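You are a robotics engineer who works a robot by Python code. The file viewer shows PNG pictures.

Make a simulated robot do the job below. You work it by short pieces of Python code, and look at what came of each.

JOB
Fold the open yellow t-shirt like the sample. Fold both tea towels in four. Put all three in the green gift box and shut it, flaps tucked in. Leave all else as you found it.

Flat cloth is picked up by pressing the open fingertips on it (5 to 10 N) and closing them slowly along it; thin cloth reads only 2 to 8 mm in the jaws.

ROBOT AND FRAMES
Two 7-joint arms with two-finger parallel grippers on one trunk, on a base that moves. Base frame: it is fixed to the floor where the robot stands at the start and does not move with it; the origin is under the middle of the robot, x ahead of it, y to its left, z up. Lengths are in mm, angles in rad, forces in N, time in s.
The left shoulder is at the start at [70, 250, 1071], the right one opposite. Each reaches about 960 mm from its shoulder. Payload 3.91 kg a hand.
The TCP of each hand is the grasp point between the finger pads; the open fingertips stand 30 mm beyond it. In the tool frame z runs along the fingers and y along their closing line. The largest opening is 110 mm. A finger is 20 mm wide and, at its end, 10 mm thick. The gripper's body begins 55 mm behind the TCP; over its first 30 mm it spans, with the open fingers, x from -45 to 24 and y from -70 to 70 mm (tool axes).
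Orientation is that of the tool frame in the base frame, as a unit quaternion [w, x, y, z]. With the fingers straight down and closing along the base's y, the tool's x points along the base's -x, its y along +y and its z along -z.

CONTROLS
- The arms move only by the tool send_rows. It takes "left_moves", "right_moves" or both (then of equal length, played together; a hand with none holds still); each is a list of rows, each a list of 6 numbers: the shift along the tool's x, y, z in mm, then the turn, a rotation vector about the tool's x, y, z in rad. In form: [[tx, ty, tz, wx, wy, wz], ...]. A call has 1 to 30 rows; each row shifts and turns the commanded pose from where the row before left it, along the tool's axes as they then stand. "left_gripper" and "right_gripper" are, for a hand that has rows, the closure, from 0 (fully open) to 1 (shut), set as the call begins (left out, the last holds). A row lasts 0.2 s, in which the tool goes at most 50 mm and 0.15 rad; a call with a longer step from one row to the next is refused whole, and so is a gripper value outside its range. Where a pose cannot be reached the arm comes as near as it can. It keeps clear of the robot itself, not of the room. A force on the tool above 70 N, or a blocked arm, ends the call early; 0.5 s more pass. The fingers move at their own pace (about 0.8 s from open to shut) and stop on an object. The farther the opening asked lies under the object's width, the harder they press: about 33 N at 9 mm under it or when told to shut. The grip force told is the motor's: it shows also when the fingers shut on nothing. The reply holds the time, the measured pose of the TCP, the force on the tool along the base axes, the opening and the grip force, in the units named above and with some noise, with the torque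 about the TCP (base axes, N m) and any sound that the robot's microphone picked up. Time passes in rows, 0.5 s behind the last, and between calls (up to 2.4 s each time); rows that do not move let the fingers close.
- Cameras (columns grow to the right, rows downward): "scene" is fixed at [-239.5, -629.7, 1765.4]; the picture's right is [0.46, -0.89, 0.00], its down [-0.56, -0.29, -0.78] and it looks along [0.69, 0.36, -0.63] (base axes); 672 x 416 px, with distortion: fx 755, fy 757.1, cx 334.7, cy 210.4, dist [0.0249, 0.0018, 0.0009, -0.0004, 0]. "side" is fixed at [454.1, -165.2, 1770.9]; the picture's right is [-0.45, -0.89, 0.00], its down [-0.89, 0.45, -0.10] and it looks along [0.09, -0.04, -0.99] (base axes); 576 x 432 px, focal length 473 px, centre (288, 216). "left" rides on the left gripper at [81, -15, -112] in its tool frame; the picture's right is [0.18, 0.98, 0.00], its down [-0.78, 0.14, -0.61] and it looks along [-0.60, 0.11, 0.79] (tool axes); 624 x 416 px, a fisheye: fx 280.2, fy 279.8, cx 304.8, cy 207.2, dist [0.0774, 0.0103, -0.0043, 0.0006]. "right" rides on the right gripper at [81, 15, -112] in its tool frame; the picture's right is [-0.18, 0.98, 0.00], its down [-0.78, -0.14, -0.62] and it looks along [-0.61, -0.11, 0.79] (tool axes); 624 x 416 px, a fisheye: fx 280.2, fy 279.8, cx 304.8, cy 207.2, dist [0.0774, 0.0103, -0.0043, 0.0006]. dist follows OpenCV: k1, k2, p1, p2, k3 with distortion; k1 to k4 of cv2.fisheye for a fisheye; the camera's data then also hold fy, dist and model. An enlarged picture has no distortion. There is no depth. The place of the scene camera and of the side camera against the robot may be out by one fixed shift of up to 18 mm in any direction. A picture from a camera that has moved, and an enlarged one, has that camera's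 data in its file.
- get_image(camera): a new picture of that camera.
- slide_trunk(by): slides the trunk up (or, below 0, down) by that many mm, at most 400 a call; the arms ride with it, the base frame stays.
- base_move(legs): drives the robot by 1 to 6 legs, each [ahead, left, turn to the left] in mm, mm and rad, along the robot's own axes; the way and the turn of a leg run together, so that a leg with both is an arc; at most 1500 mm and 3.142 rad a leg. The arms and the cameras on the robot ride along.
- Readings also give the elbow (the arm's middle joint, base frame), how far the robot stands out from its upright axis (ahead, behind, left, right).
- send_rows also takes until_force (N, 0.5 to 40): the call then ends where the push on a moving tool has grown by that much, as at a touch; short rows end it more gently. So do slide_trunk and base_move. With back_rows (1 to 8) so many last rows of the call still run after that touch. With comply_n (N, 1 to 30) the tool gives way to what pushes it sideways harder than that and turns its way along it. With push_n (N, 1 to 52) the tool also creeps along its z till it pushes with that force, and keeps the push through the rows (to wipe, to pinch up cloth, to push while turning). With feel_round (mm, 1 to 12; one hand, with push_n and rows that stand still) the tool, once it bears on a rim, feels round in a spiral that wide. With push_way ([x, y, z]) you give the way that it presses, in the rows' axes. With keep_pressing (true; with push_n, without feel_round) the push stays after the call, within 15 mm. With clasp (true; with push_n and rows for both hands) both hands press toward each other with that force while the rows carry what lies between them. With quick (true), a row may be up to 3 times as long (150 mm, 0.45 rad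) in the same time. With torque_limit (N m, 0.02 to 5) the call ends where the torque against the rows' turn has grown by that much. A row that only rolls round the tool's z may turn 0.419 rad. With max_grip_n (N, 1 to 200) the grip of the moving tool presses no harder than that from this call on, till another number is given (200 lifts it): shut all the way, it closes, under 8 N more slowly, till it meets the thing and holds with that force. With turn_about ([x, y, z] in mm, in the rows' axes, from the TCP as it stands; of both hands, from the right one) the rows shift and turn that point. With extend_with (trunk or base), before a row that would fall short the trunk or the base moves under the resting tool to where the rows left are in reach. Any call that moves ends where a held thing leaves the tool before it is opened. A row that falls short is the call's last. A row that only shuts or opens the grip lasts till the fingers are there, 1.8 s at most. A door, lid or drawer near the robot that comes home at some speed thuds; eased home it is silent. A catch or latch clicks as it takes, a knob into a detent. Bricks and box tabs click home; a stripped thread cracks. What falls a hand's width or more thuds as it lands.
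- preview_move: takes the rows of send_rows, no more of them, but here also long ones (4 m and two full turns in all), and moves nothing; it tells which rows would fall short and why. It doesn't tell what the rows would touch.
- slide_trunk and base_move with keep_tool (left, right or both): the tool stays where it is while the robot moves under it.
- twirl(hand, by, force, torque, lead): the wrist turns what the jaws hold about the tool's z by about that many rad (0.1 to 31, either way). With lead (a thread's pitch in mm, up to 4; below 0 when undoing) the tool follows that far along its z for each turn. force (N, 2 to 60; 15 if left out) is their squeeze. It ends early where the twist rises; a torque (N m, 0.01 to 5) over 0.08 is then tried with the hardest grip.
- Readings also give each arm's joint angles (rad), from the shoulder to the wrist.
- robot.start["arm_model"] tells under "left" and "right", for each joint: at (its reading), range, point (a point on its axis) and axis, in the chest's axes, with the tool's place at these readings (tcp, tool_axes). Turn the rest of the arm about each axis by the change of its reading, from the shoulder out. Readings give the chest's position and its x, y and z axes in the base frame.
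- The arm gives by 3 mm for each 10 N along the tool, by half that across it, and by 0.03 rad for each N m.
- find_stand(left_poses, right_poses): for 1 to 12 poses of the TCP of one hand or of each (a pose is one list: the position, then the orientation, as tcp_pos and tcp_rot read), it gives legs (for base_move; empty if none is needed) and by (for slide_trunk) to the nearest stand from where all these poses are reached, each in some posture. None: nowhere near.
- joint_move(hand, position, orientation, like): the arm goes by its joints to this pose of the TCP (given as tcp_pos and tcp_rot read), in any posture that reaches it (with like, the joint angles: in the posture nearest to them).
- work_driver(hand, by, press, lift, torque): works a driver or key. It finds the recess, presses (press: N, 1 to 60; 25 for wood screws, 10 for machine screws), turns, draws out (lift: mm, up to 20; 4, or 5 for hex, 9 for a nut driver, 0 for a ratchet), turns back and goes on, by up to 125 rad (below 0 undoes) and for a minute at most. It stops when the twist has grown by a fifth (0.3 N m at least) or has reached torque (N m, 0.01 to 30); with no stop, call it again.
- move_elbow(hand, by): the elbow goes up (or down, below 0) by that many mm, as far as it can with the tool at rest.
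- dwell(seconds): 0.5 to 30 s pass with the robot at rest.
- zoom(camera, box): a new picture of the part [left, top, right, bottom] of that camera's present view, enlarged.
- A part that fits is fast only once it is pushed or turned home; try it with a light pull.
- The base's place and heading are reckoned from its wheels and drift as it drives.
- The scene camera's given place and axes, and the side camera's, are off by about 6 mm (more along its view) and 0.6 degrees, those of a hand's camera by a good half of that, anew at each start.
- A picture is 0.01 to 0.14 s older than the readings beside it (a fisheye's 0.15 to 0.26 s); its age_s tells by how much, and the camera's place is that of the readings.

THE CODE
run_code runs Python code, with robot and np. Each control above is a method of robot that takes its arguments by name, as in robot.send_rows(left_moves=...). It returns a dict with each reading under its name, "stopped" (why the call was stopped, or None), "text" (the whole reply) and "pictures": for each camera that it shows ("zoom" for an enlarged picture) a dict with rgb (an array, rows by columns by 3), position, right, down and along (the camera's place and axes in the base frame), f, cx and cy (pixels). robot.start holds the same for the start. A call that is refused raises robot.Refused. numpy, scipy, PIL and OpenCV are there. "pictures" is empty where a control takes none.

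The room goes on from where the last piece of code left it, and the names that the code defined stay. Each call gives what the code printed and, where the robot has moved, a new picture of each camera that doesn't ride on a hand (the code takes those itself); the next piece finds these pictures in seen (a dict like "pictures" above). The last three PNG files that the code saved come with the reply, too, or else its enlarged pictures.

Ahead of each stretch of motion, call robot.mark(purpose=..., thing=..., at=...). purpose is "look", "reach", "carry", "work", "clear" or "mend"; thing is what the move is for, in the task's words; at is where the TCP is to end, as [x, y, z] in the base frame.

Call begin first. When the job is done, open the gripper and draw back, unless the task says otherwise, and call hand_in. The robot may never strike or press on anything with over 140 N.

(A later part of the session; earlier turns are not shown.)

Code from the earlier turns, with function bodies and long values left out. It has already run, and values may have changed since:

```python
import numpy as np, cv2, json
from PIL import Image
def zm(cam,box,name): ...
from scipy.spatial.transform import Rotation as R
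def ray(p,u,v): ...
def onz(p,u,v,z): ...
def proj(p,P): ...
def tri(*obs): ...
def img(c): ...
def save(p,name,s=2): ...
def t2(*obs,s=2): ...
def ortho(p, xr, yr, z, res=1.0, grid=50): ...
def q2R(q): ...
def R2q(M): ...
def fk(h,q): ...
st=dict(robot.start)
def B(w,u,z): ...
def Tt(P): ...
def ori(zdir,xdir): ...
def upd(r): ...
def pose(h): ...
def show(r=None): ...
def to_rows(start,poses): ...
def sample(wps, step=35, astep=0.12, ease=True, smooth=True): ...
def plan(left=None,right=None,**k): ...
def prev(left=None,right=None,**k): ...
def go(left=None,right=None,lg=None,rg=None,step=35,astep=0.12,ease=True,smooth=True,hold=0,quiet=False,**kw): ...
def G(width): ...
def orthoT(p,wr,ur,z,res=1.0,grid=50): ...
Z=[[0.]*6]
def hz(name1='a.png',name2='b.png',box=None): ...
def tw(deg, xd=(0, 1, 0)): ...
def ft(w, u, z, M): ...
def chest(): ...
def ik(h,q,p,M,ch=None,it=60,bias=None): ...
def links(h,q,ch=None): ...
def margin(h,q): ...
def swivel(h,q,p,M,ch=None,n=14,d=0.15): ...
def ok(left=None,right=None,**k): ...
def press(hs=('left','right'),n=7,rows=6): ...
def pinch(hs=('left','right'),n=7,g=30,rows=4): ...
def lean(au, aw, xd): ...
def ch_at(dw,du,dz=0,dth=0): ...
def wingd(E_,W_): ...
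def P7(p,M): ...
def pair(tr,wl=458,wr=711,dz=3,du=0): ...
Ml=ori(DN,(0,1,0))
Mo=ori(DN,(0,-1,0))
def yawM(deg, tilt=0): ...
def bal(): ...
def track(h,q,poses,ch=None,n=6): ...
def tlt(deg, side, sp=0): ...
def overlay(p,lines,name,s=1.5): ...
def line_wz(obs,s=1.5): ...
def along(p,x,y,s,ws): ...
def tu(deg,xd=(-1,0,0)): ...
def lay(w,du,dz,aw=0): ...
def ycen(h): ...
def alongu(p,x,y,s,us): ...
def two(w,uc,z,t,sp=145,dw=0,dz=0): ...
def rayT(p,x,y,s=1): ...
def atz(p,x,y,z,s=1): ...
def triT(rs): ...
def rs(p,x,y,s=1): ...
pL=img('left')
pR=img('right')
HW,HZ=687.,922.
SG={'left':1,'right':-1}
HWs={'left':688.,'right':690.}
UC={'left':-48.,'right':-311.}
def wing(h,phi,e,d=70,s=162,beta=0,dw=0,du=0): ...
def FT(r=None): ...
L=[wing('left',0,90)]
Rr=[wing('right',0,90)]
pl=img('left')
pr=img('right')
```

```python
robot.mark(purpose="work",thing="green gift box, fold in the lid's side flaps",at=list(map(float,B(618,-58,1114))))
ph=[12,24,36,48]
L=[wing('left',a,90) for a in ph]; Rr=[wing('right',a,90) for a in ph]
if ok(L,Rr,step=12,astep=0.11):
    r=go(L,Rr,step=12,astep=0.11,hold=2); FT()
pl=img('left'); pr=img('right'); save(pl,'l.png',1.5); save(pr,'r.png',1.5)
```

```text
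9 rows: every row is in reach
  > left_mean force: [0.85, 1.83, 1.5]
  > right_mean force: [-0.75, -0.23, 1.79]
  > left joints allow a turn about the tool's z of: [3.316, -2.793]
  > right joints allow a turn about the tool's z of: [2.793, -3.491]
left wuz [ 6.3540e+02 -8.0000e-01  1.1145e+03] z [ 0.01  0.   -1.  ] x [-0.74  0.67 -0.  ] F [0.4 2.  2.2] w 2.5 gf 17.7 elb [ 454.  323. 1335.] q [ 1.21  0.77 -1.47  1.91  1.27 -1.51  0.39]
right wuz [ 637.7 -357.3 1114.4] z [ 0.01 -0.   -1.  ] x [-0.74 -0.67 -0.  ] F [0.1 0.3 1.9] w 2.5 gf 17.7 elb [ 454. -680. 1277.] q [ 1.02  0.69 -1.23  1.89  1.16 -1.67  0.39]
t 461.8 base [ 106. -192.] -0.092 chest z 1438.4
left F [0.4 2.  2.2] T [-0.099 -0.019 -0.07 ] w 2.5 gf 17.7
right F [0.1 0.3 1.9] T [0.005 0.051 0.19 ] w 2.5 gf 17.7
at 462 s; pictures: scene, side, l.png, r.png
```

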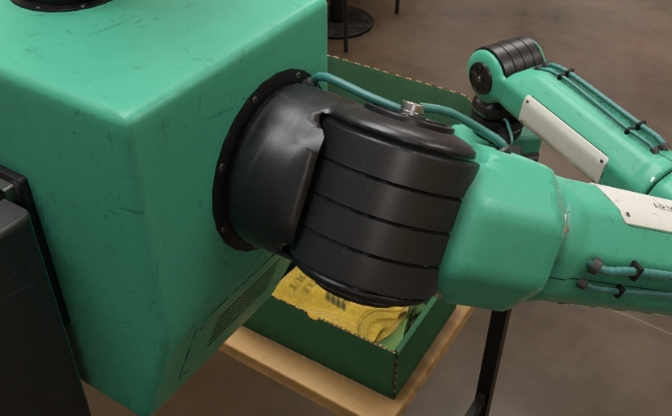

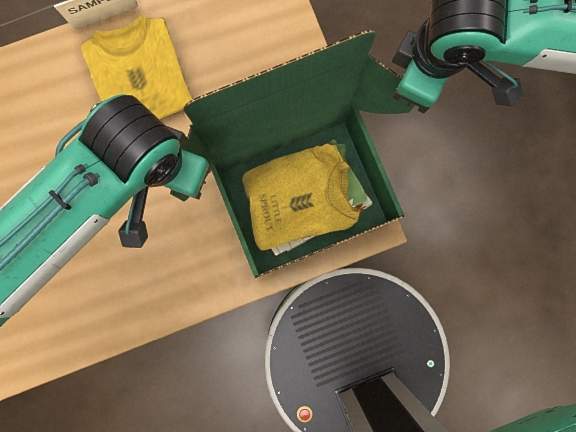

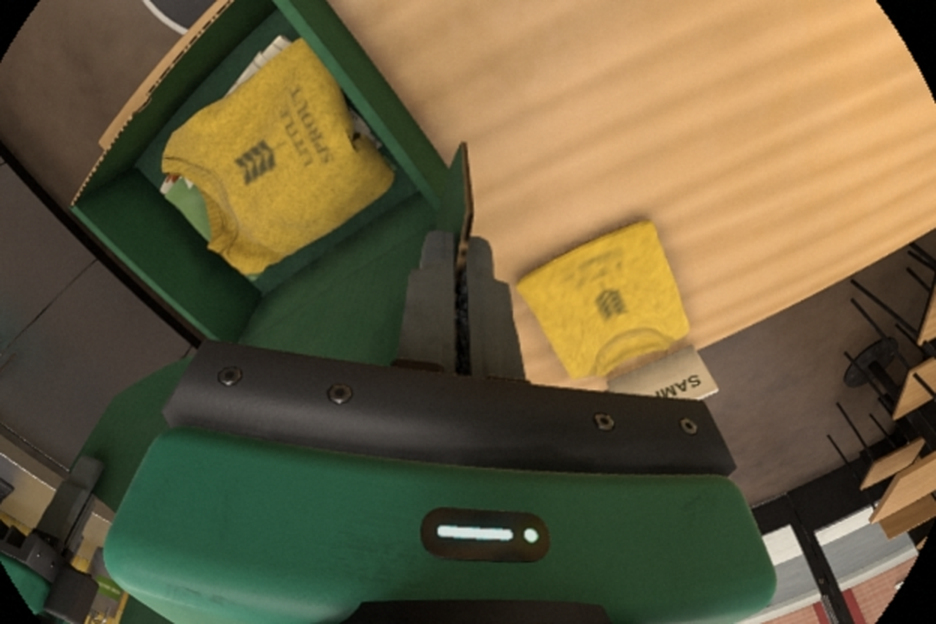

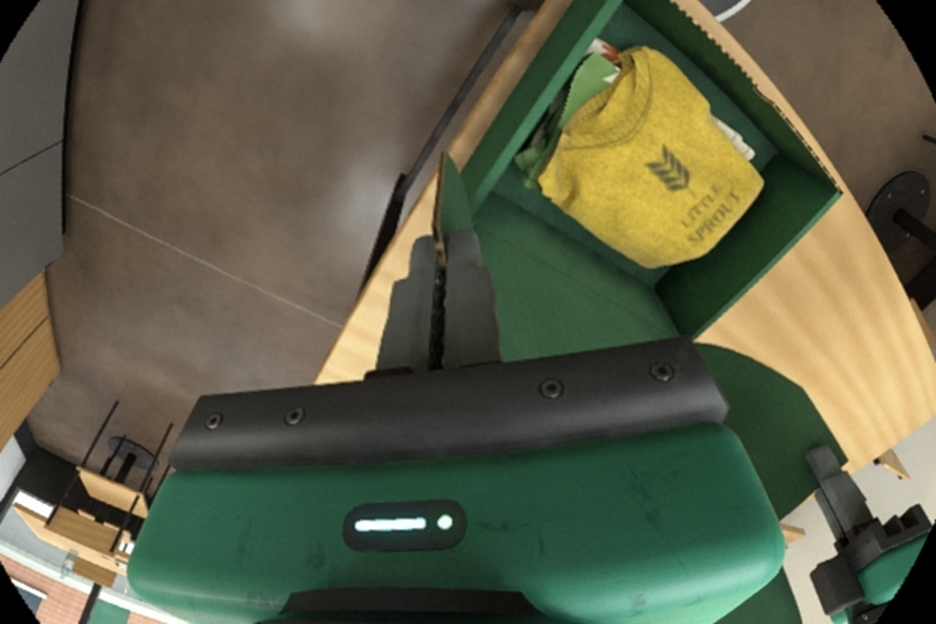

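```python
ph=[61,74,87,100]
L=[wing('left',a,90) for a in ph]; Rr=[wing('right',a,90) for a in ph]
if ok(L,Rr,step=12,astep=0.11):
    r=go(L,Rr,step=12,astep=0.11,hold=2); FT()
pl=img('left'); pr=img('right'); save(pl,'l.png',1.5); save(pr,'r.png',1.5)
pS=zm('side',[120,10,440,290],'d.png')
```

```text
10 rows: every row is in reach
  > left_mean force: [0.69, 2.03, 3.33]
  > right_mean force: [-0.66, 1.6, 3.51]
  > left joints allow a turn about the tool's z of: [4.363, -1.745]
  > right joints allow a turn about the tool's z of: [1.745, -4.538]
left wuz [ 619.2  -59.9 1114.6] z [ 0.  0. -1.] x [-0.98 -0.18 -0.  ] F [0.5 1.8 2.7] w 2.5 gf 17.6 elb [ 477.  282. 1304.] q [ 1.15  0.64 -1.4   1.92  1.22 -1.6   1.41]
right wuz [ 620.5 -298.2 1114.8] z [ 0.01  0.   -1.  ] x [-0.99  0.17 -0.01] F [-0.8  1.1  3.9] w 2.5 gf 16.1 elb [ 464. -630. 1233.] q [ 0.93  0.54 -1.14  1.9   1.06 -1.79  1.35]
t 464.4 base [ 106. -192.] -0.092 chest z 1437.5
left F [0.5 1.8 2.7] T [ 0.137 -0.178  0.   ] w 2.5 gf 17.6
right F [-0.8  1.1  3.9] T [-0.135 -0.163  0.26 ] w 2.5 gf 16.1
at 464 s; pictures: scene, side, l.png, r.png, d.png
```

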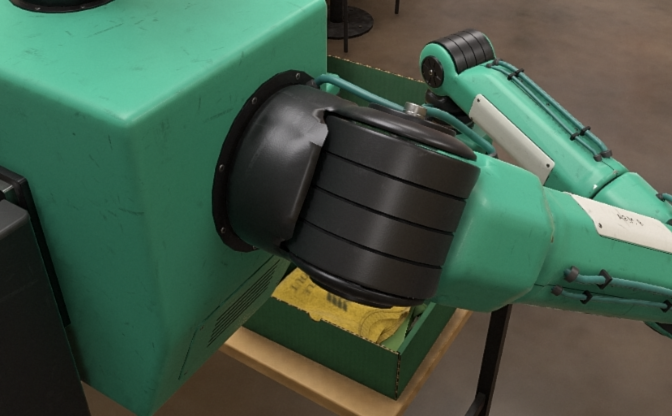

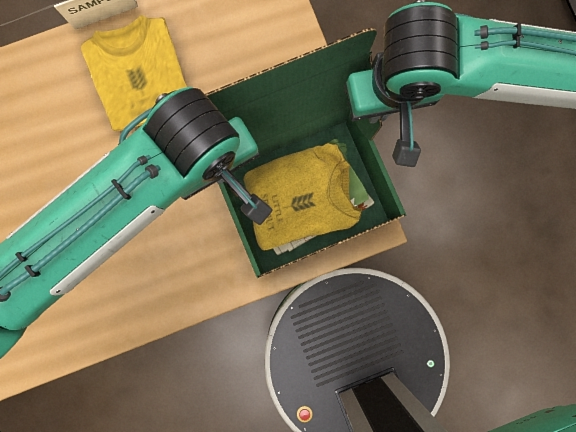

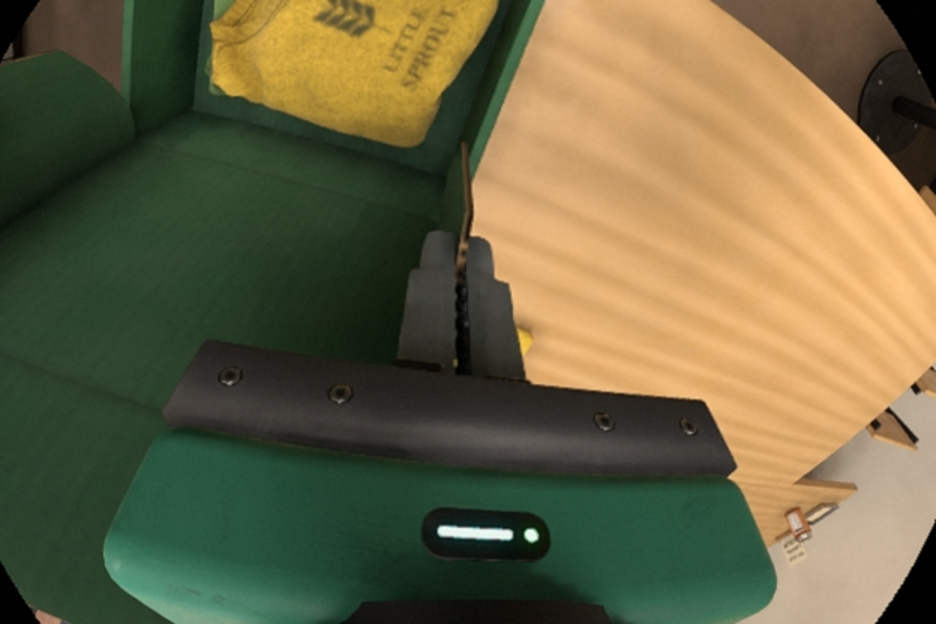

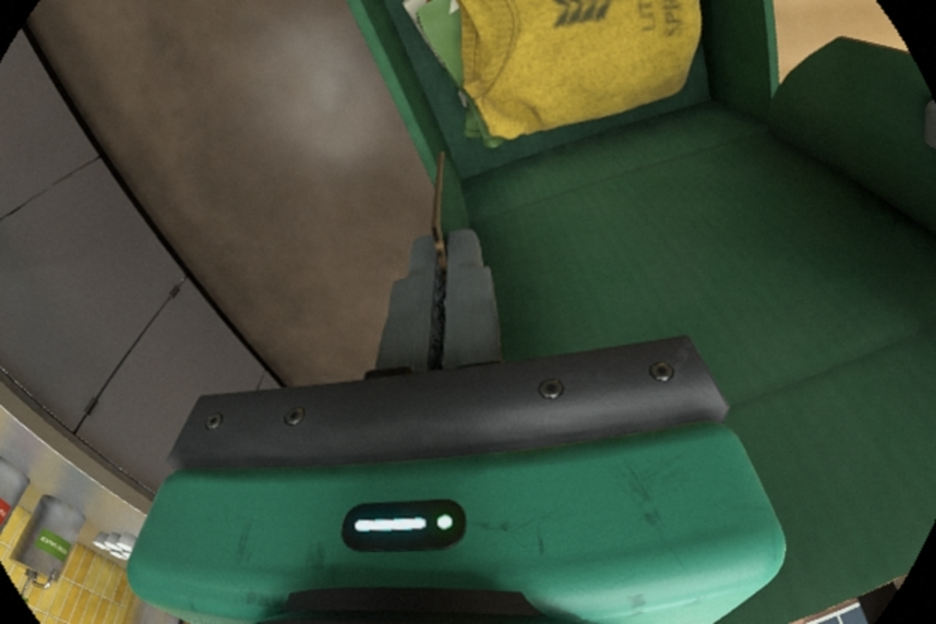

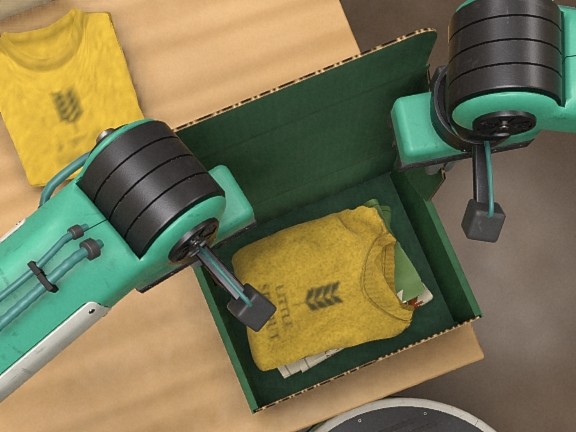

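```python
r=upd(robot.send_rows(left_moves=Z*3,right_moves=Z*3,left_gripper=G(26),right_gripper=G(26))); show(r); FT()
pl=img('left'); pr=img('right'); save(pl,'l.png',2); save(pr,'r.png',2)
pS=zm('side',[120,10,440,290],'d.png')
```

```text
> left_mean force: [-0.08, 1.45, 0.88]
  > right_mean force: [-0.24, -1.16, 0.1]
  > left joints allow a turn about the tool's z of: [4.363, -1.745]
  > right joints allow a turn about the tool's z of: [1.745, -4.538]
left wuz [ 619.6  -60.6 1113.8] z [-0.  0. -1.] x [-0.98 -0.17  0.  ] F [-0.5  1.1 -0.2] w 25.6 gf 0.2 elb [ 476.  282. 1304.] q [ 1.14  0.64 -1.4   1.92  1.22 -1.6   1.41]
right wuz [ 620.9 -298.8 1114.8] z [ 0.01 -0.   -1.  ] x [-0.99  0.16 -0.01] F [-0.1 -1.4  0.2] w 26.6 gf 0.7 elb [ 464. -630. 1234.] q [ 0.93  0.54 -1.14  1.91  1.06 -1.79  1.35]
t 466.0 base [ 106. -192.] -0.092 chest z 1437.7
left F [-0.5  1.1 -0.2] T [0.028 0.023 0.   ] w 25.6 gf 0.2
right F [-0.1 -1.4  0.2] T [-0.032 -0.083  0.03 ] w 26.6 gf 0.7
at 466 s; pictures: scene, side, l.png, r.png, d.png
```

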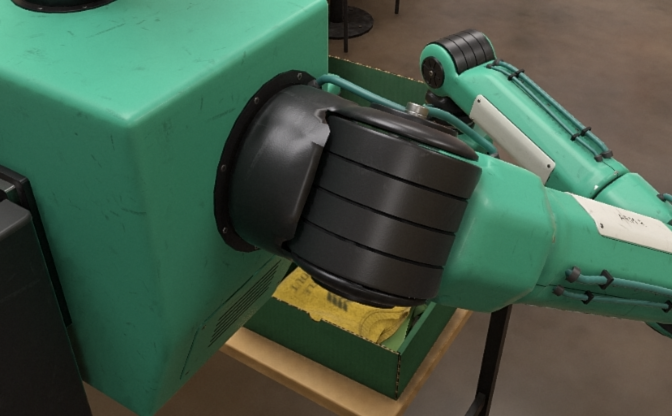

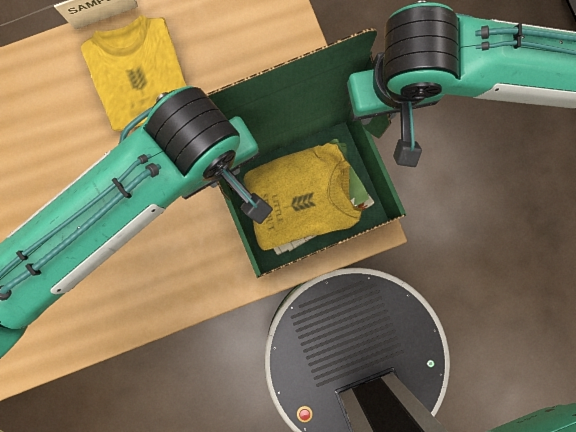

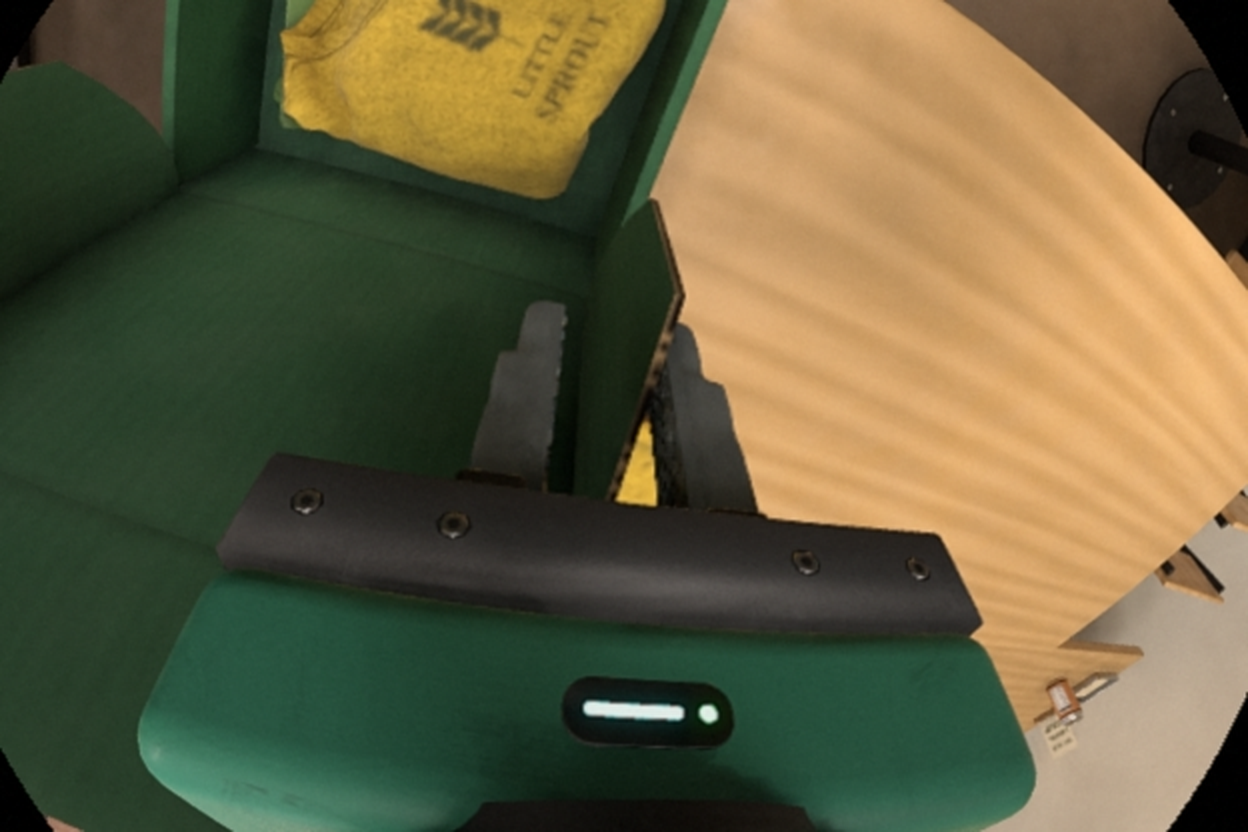

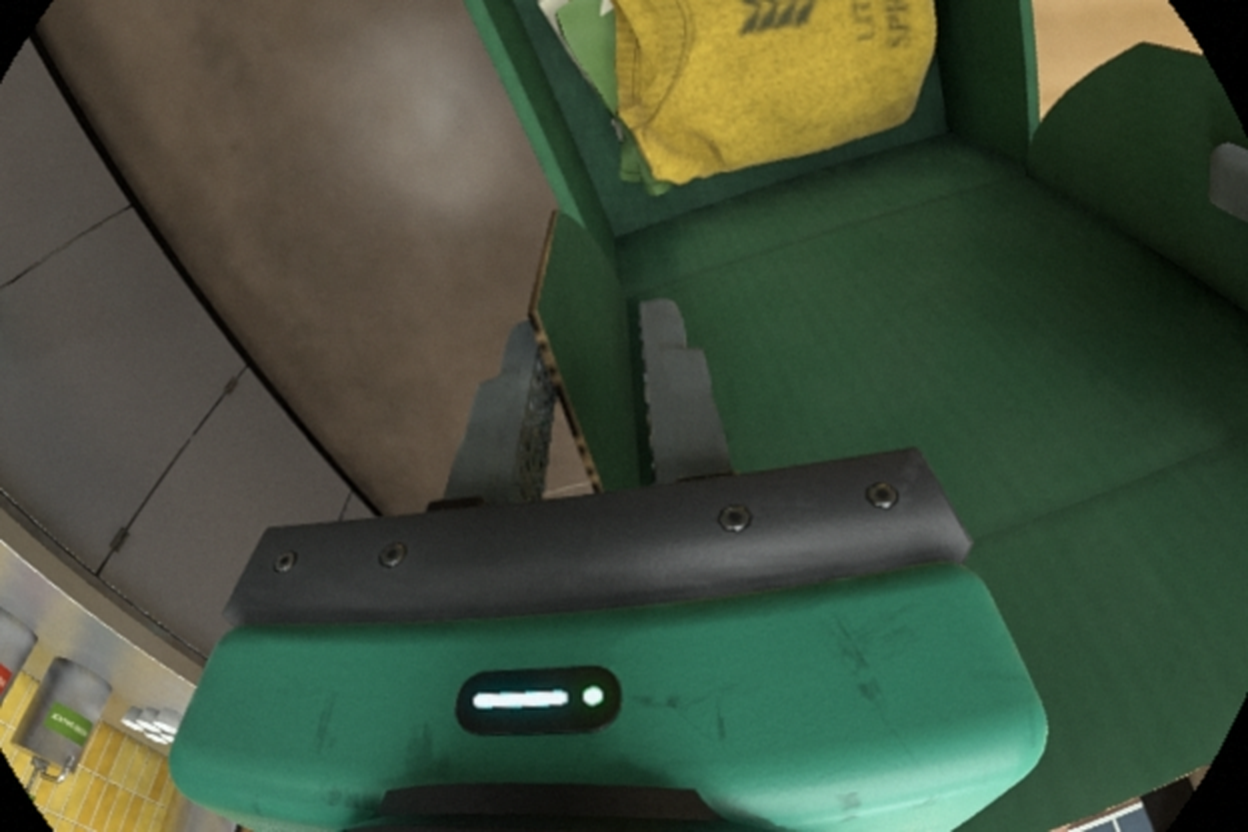

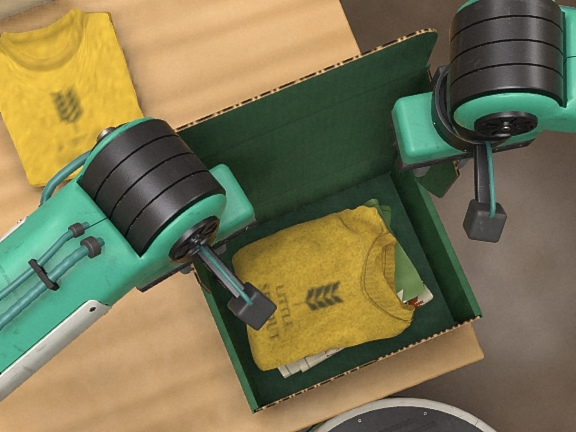

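```python
def satz(p,x,y,z):
    o,d=rs(p,x,y); return (o+d*(z-o[2])/d[2]).round(1)
print('side: front L',satz(pS,252,413,922),'front R',satz(pS,482,317,922))
print('flap top R',satz(pS,418,31,1222),'flap top mid',satz(pS,190,122,1222))
print('Lcam: R wall inner back top',atz(pl,181,187,922,2).round(1),' L wall inner',atz(pl,623,222,922,2).round(1),atz(pl,712,0,922,2).round(1),'outer',atz(pl,728,2,922,2).round(1),atz(pl,655,195,922,2).round(1))
print('Lcam hinge line',atz(pl,185,196,922,2).round(1),atz(pl,590,297,922,2).round(1))
print('Rcam: L wall inner back top',atz(pr,1028,172,922,2).round(1),' R wall outer',atz(pr,466,2,922,2).round(1),atz(pr,555,208,922,2).round(1),'inner',atz(pr,483,2,922,2).round(1))
print('Rcam hinge line',atz(pr,1022,178,922,2).round(1),atz(pr,632,288,922,2).round(1))
print('L wing tip',atz(pl,682,295,1101,2).round(1),'corner',atz(pl,655,201,1017,2).round(1),'edge',atz(pl,611,498,1126,2).round(1))
print('R wing tip',atz(pr,532,312,1100,2).round(1),'corner',atz(pr,555,210,1016,2).round(1),'edge',atz(pr,600,490,1125,2).round(1))
print('flap crease L cam',along(pl,0,470,2,[686]),along(pl,215,552,2,[686]),' R cam',along(pr,975,543,2,[692]),along(pr,1230,443,2,[692]))
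```

```text
side: front L [460.2 -41.8 922. ] front R [ 466.1 -331.9  922. ]
flap top R [ 691.9 -291.8 1222. ] flap top mid [ 688.   -98.9 1222. ]
Lcam: R wall inner back top [ 687.7 -315.1  922. ]  L wall inner [633.2 -48.  922. ] [508.4 -49.2 922. ] outer [506.1 -41.6 922. ] [612.5 -37.2 922. ]
Lcam hinge line [ 693.  -312.1  922. ] [683.6 -49.8 922. ]
Rcam: L wall inner back top [679.  -52.5 922. ]  R wall outer [ 505.8 -332.2  922. ] [ 622.7 -331.9  922. ] inner [ 509.2 -324.5  922. ]
Rcam hinge line [682.  -56.9 922. ] [ 684.1 -307.6  922. ]
L wing tip [ 591.6  -52.2 1101. ] corner [ 592.5  -52.7 1017. ] edge [ 639.9  -53.1 1126. ]
R wing tip [ 598.6 -312.5 1100. ] corner [ 598.5 -313.6 1016. ] edge [ 640.7 -309.3 1125. ]
flap crease L cam [[686.0, -234.0, 1143.0]] [[686.0, -155.0, 1143.0]]  R cam [[692.0, -210.0, 1136.0]] [[692.0, -107.0, 1133.0]]
at 466 s; pictures: none, as the robot has not moved
```

```python
PSI=np.radians(1.3)
CB={'left':np.array([686.,-49.,922.]),'right':np.array([693.,-313.5,922.])}
def axes(e,psi=None):
    psi=PSI if psi is None else psi
    ee=np.radians(e); Rz=R.from_rotvec([0,0,psi]).as_matrix()
    return Rz@np.array([-np.cos(ee),0,np.sin(ee)]), Rz@np.array([-np.sin(ee),0,-np.cos(ee)]), Rz@np.array([0,1.,0])
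def wing2(h,phi,e,d=70,s=162,out=0):
    es,en,eu=axes(e); ph=np.radians(phi)
    ed=np.cos(ph)*eu*SG[h]+np.sin(ph)*en
    return ft(*(CB[h]+s*es+d*ed+out*SG[h]*eu),ori(-es,ed))
L0=[wing2('left',94,90)]; R0=[wing2('right',94,90)]
es_=[83,76,69,62]
L=[wing2('left',94,e) for e in es_]; Rr=[wing2('right',94,e) for e in es_]
if ok(L0+L,R0+Rr,step=20,astep=0.1):
    r=go(L0,R0,lg=1.0,rg=1.0,step=20,astep=0.11,hold=4,max_grip_n=15,quiet=True); FT()
    if 1<st['left_grip_width']<6 and 1<st['right_grip_width']<6:
        robot.mark(purpose="work",thing="green gift box, lower the lid with its side flaps inside",at=list(map(float,B(488,-52,968))))
        r=go(L,Rr,step=20,astep=0.1,hold=2); FT()
pl=img('left'); pr=img('right'); save(pl,'l.png',1.5); save(pr,'r.png',1.5)
pS=zm('side',[160,60,440,300],'d.png')
```

```text
8 rows: every row is in reach
left F [ 0.6 -1.2  2.2] T [ 0.075 -0.053 -0.17 ] w 2.5 gf 16.9
right F [-0.9  2.5 -0.6] T [-0.148 -0.024  0.3  ] w 2.9 gf 17.1
  > left_mean force: [1.29, -1.89, 5.0]
  > right_mean force: [0.0, 1.75, -0.2]
  > left joints allow a turn about the tool's z of: [5.411, -2.793]
  > right joints allow a turn about the tool's z of: [2.793, -5.411]
left wuz [ 533.8  -59.3 1060.7] z [ 0.47  0.01 -0.88] x [-0.88 -0.09 -0.47] F [ 1.2 -1.5  5. ] w 2.5 gf 16.7 elb [ 429.  308. 1258.] q [ 0.96  0.72 -1.63  2.28  0.43 -1.55  1.7 ]
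right wuz [ 541.8 -312.  1058.6] z [ 0.47  0.01 -0.88] x [-0.88  0.05 -0.47] F [ 0.2  0.9 -0.3] w 2.5 gf 16.6 elb [ 392. -679. 1199.] q [ 0.72  0.68 -1.36  2.25  0.35 -1.61  1.47]
t 470.0 base [ 106. -192.] -0.092 chest z 1437.4
left F [ 1.2 -1.5  5. ] T [ 0.109 -0.201 -0.2  ] w 2.5 gf 16.7
right F [ 0.2  0.9 -0.3] T [-0.119 -0.122  0.15 ] w 2.5 gf 16.6
at 470 s; pictures: scene, side, l.png, r.png, d.png
```

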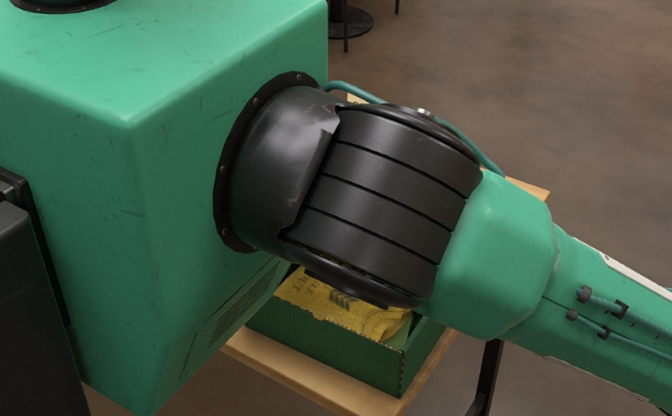

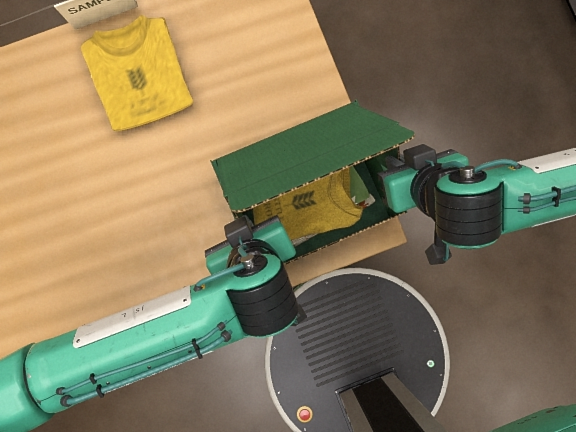

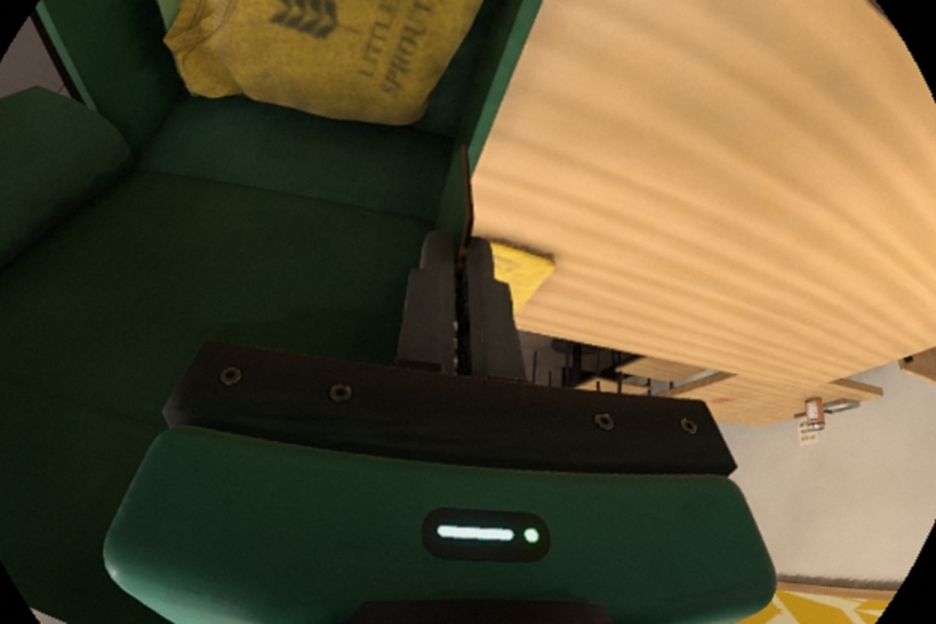

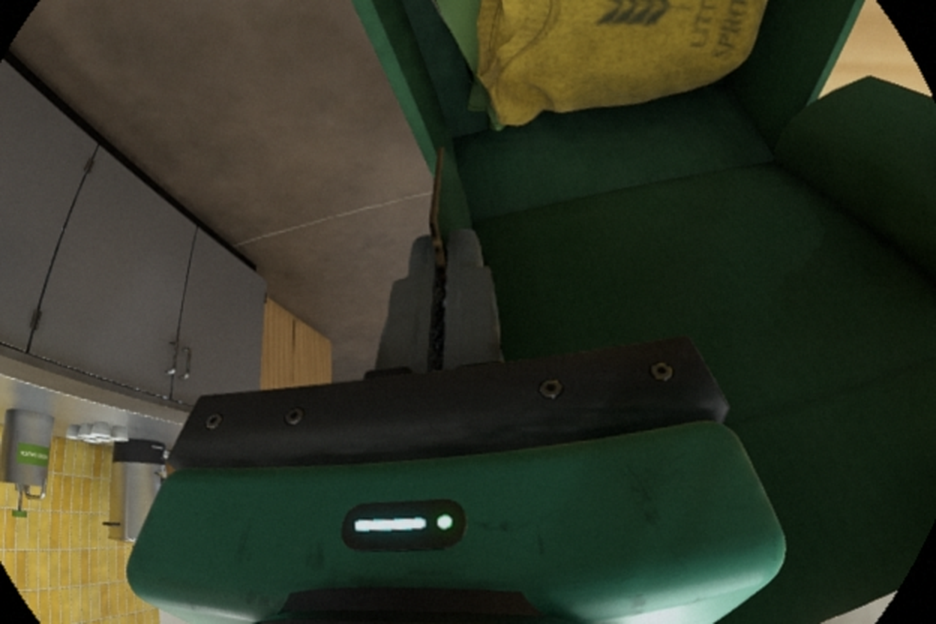

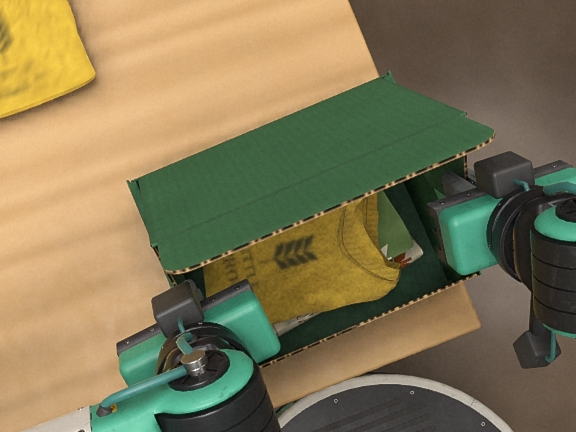

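```python
a=zm('left',[250,40,390,180],'a.png'); b=zm('right',[230,40,370,180],'b.png')
c=zm('left',[0,30,150,180],'c0.png'); d=zm('right',[470,10,620,160],'d0.png')
W=Image.new('RGB',(1248,1248))
for im,(x,y) in zip((a,b,c,d),((0,0),(624,0),(0,624),(624,624))):
    A=im['rgb'].astype(float)/255; A=(A**0.6*255).astype(np.uint8)
    W.paste(Image.fromarray(A).resize((624,624)),(x,y))
W.save('w.png')
import os
for f in ('a.png','b.png','c0.png','d0.png'):
    if os.path.exists(f): os.remove(f)
```

```text
at 470 s; pictures: w.png
```

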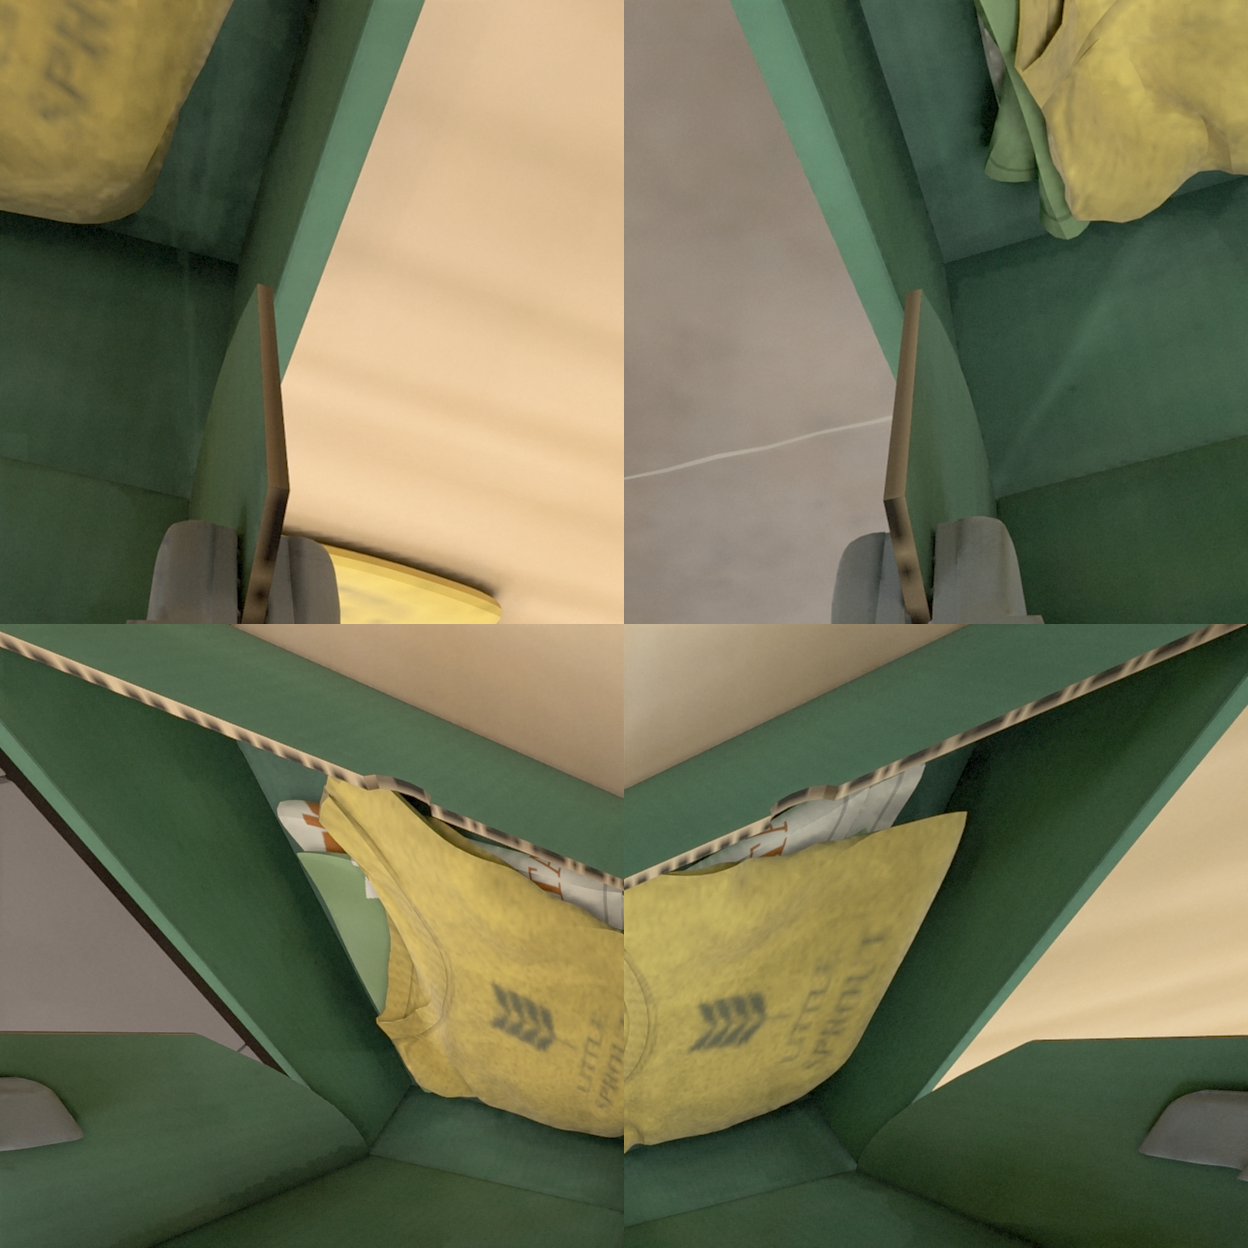

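```python
CB['left'][2]+=0.7
es_=[55,48,41,33]
L=[wing2('left',93.5,e) for e in es_]; Rr=[wing2('right',93.5,e) for e in es_]
if ok(L,Rr,step=20,astep=0.1):
    r=go(L,Rr,step=20,astep=0.1,hold=2); FT()
def gam(p,g=0.65):
    q=dict(p); q['rgb']=((p['rgb']/255.)**g*255).astype(np.uint8); return q
pl=img('left'); pr=img('right'); save(gam(pl),'l.png',2); save(gam(pr),'r.png',2)
pS=zm('side',[160,60,440,300],'d.png')
```

```text
7 rows: every row is in reach
  > left_mean force: [0.65, -2.35, 4.06]
  > right_mean force: [0.34, 1.88, -0.28]
  > left joints allow a turn about the tool's z of: [5.585, -2.618]
  > right joints allow a turn about the tool's z of: [2.618, -5.411]
left wuz [486.7 -59.  968.6] z [ 0.84  0.02 -0.54] x [-0.54 -0.08 -0.84] F [ 0.5 -2.5  4.7] w 2.7 gf 16.0 elb [ 377.  289. 1182.] q [ 0.7   0.66 -1.92  2.12 -0.5  -1.59  1.95]
right wuz [ 493.  -312.9  968.3] z [ 0.84  0.02 -0.54] x [-0.54  0.05 -0.84] F [-0.1  2.2 -0.5] w 2.5 gf 16.6 elb [ 325. -677. 1150.] q [ 0.48  0.68 -1.66  2.1  -0.58 -1.47  1.76]
t 472.0 base [ 106. -192.] -0.092 chest z 1437.6
left F [ 0.5 -2.5  4.7] T [ 0.207 -0.171 -0.21 ] w 2.7 gf 16.0
right F [-0.1  2.2 -0.5] T [-0.183 -0.188  0.18 ] w 2.5 gf 16.6
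at 472 s; pictures: scene, side, l.png, r.png, d.png
```

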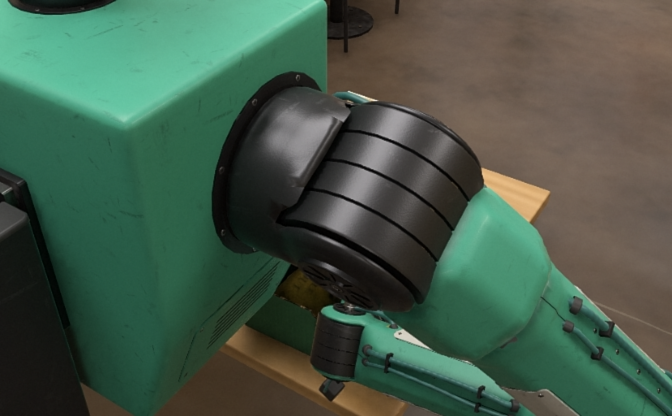

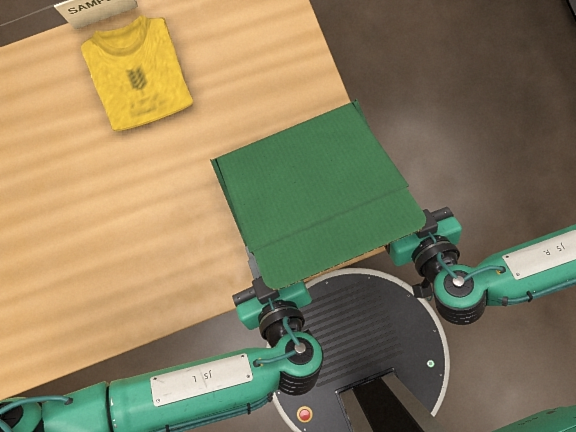

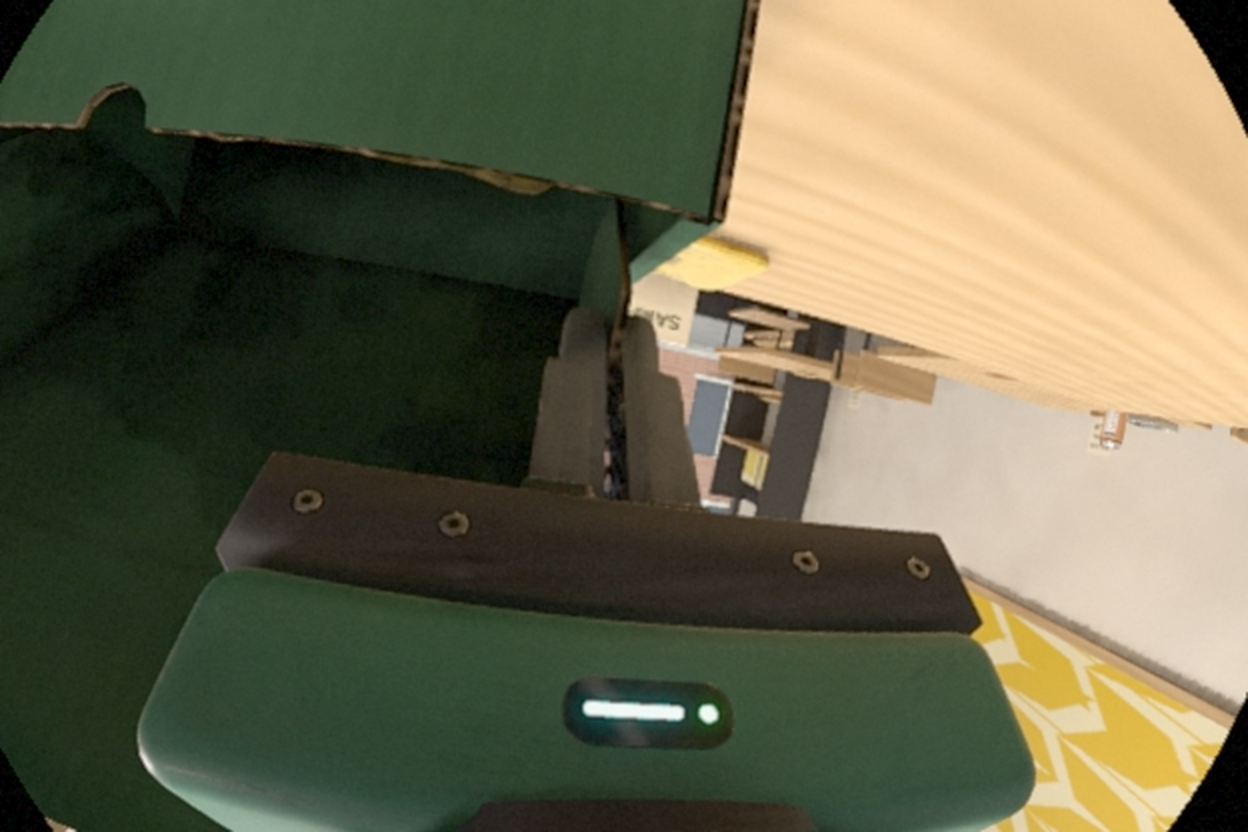

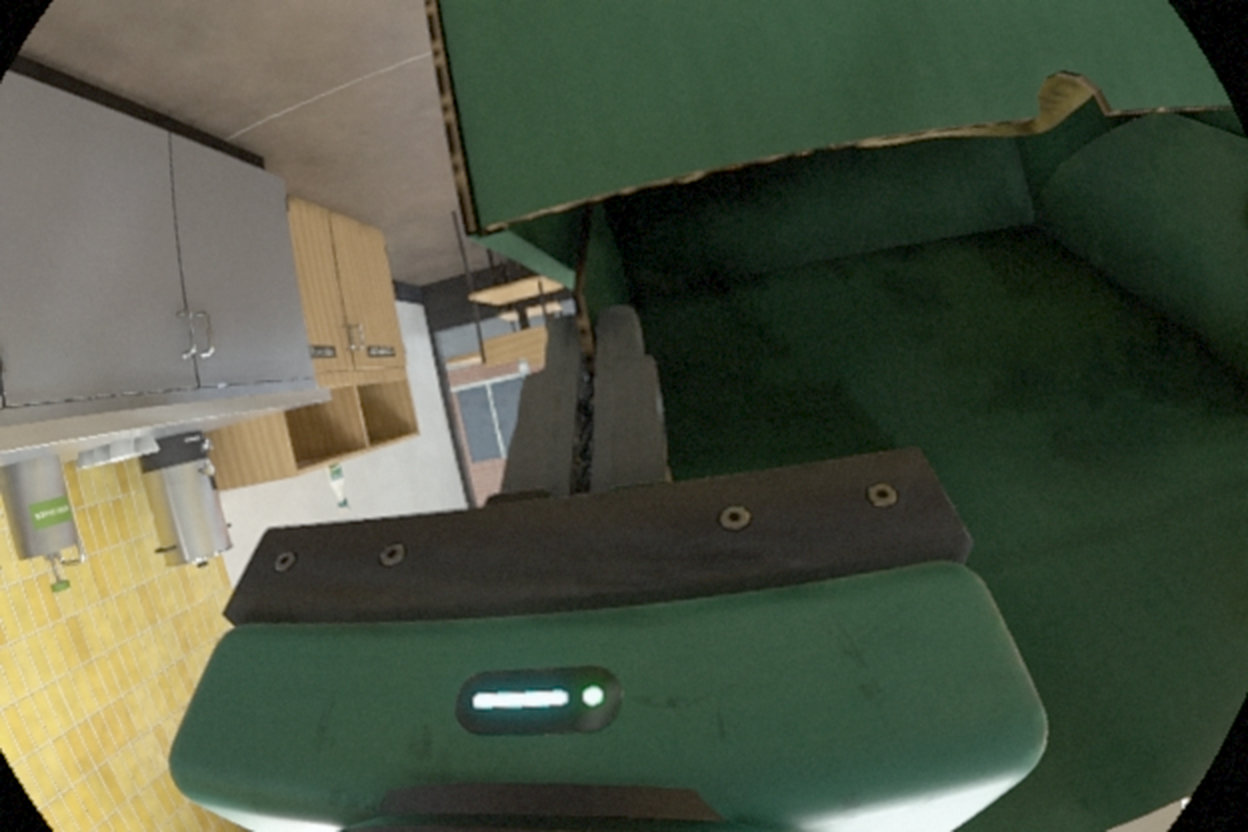

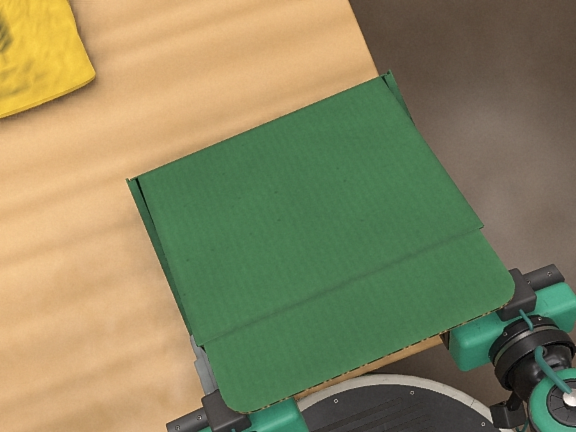

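```python
print('hinge L',satz(pS,128,181,922),satz(pS,139,179,923),'hinge R',satz(pS,383,77,923),satz(pS,391,72,922))
for nm,(x,y),z in (('crease L',(198,347),1043),('flap edge L',(206,348),1044),('crease R',(484,227),1043),('flap edge R',(478,230),1044),('edge R far',(511,283),1072),('tip R',(500,305),1088),('tip L',(248,412),1088),('edge L far',(222,397),1072)):
    print(nm,satz(pS,x,y,z))
print('Lcam front wall top',atz(pl,714,219,922,2).round(1),atz(pl,150,131,922,2).round(1))
LL=221.
def crease(h,e,du=0):
    es,en,eu=axes(e); return CB[h]+LL*es+du*eu
def sidep(phi,e,d=56,inn=24,sg=1):
    es,en,eu=axes(e); ph=np.radians(phi); f=np.cos(ph)*es+np.sin(ph)*en
    return ft(*(crease('right',e,inn)+d*f),ori(eu,sg*f))
for sg in (1,-1):
    q=np.array(st['right_joint angles'])
    track('right',q,[wing2('right',93.5,33,s=205),wing2('right',93.5,33,s=230,out=50),sidep(0,33,inn=-45,sg=sg),sidep(0,33,sg=sg),sidep(46,33,sg=sg),sidep(92,33,sg=sg),sidep(92,33,inn=-40,sg=sg)])
def cage(phi,e,d=52,du=-133,back=0,dl=None):
    es,en,eu=axes(e); ph=np.radians(phi); f=np.cos(ph)*es+np.sin(ph)*en
    dl=d if dl is None else dl
    C=crease('left',e,du); nf=np.sin(ph)*es-np.cos(ph)*en
    A=C+d*f+1.5*nf; Bp=C-dl*es-1.5*en
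    y=(Bp-A); g=np.linalg.norm(y); y/=g; z=np.cross(eu,y)
    if z[2]>0: z=-z
    return ft(*((A+Bp)/2-back*z),ori(z,eu)),g
q=np.array(st['left_joint angles'])
track('left',q,[wing2('left',93.5,33,s=205),wing2('left',93.5,33,s=240,out=70),cage(92,33,back=70)[0],cage(92,33)[0],cage(106,26)[0],cage(106,16)[0]])
print([round(cage(*a)[1],1) for a in ((92,33),(106,26))])
```

```text
hinge L [688.4 -40.4 922. ] [686.  -51.5 923. ] hinge R [ 694.5 -321.7  923. ] [ 696.7 -331.6  922. ]
crease L [ 499.8  -54.5 1043. ]
flap edge L [ 496.5  -60.6 1044. ]
crease R [ 506.3 -321.6 1043. ]
flap edge R [ 505.7 -315.5 1044. ]
edge R far [ 453.4 -315.5 1072. ]
tip R [ 440.5 -295.4 1088. ]
tip L [ 435.   -76.1 1088. ]
edge L far [ 453.3  -60.2 1072. ]
Lcam front wall top [473.8 -45.8 922. ] [ 487.1 -196.2  922. ]
right [ 458. -315.  991.] q [ 0.45  0.7  -1.69  2.2  -0.62 -1.55  1.74] m 0.31 E [ 313. -684. 1151.] W [ 299. -318. 1095.] e 0.0
right [ 438. -365. 1005.] q [ 0.43  0.86 -1.72  2.3  -0.67 -1.51  1.78] m 0.22 E [ 291. -731. 1187.] W [ 279. -369. 1108.] e 0.0
right [ 462. -394. 1073.] q [ 1.36  1.03 -2.47  1.87  0.48  0.98  2.39] m 0.1 E [ 384. -777. 1378.] W [ 467. -584. 1073.] e 0.0
right [ 461. -325. 1073.] q [ 1.28  0.93 -2.37  1.93  0.6   0.84  2.31] m 0.2 E [ 414. -751. 1353.] W [ 465. -515. 1073.] e 0.0
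right [ 453. -325. 1030.] q [ 1.05  0.94 -2.17  1.83  0.45  0.83  1.58] m 0.4 E [ 388. -753. 1305.] W [ 458. -515. 1030.] e 0.0
right [ 479. -324.  994.] q [ 0.88  0.9  -1.96  1.68  0.3   0.86  0.92] m 0.61 E [ 375. -742. 1266.] W [ 483. -514.  994.] e 0.0
right [ 480. -388.  994.] q [ 0.91  0.99 -1.99  1.63  0.25  1.    0.95] m 0.57 E [ 357. -765. 1288.] W [ 485. -578.  994.] e 0.0
right [ 458. -315.  991.] q [ 0.45  0.7  -1.69  2.2  -0.62 -1.55  1.74] m 0.31 E [ 313. -684. 1151.] W [ 299. -318. 1095.] e 0.0
right [ 438. -365. 1005.] q [ 0.43  0.86 -1.72  2.3  -0.67 -1.51  1.78] m 0.22 E [ 291. -731. 1187.] W [ 279. -369. 1108.] e 0.0
right [ 462. -394. 1073.] q [ 1.15  1.12 -2.17  1.87 -2.85 -0.92  2.56] m 0.01 E [ 344. -794. 1352.] W [ 467. -584. 1073.] e 0.0
right [ 461. -325. 1073.] q [ 1.09  1.01 -2.11  1.93 -2.76 -0.77  2.49] m 0.1 E [ 374. -770. 1325.] W [ 465. -515. 1073.] e 0.0
right [ 453. -325. 1030.] q [ 0.86  0.99 -1.91  1.83 -2.9  -0.79  1.75] m -0.04 E [ 351. -765. 1281.] W [ 458. -515. 1030.] e 0.0
right [ 479. -324.  994.] q [ 0.7   0.93 -1.71  1.68 -3.05 -0.84  1.08] m -0.19 E [ 340. -749. 1242.] W [ 483. -514.  994.] e 0.0
right [ 480. -388.  994.] q [ 0.71  1.02 -1.72  1.63 -3.07 -0.98  1.09] m -0.2 E [ 322. -771. 1266.] W [ 485. -578.  994.] e 0.0
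left [451. -59. 992.] q [ 0.67  0.66 -1.94  2.21 -0.54 -1.69  1.92] m 0.3 E [ 368.  291. 1176.] W [ 292.  -62. 1096.] e 0.0
left [ 420.   11. 1011.] q [ 0.67  0.87 -2.03  2.34 -0.65 -1.64  1.96] m 0.17 E [ 333.  355. 1220.] W [ 261.    7. 1115.] e 0.0
left [ 489. -186. 1105.] q [ 1.43  0.29 -1.9   2.17  1.04 -1.44  0.42] m 0.35 E [ 557.  155. 1378.] W [ 447. -187. 1290.] e 0.0
left [ 505. -186. 1037.] q [ 1.34  0.28 -1.99  2.04  0.92 -1.35  0.38] m 0.47 E [ 550.  153. 1341.] W [ 462. -187. 1222.] e 0.0
left [ 495. -186. 1010.] q [ 1.28  0.21 -2.1   2.07  0.59 -1.47  0.58] m 0.44 E [ 548.  128. 1314.] W [ 409. -188. 1179.] e 0.0
left [ 483. -187.  975.] q [ 1.19  0.15 -2.22  2.02  0.36 -1.58  0.7 ] m 0.35 E [ 538.  102. 1280.] W [ 369. -189. 1127.] e 0.0
[np.float64(74.4), np.float64(65.0)]
at 472 s; pictures: none, as the robot has not moved
```

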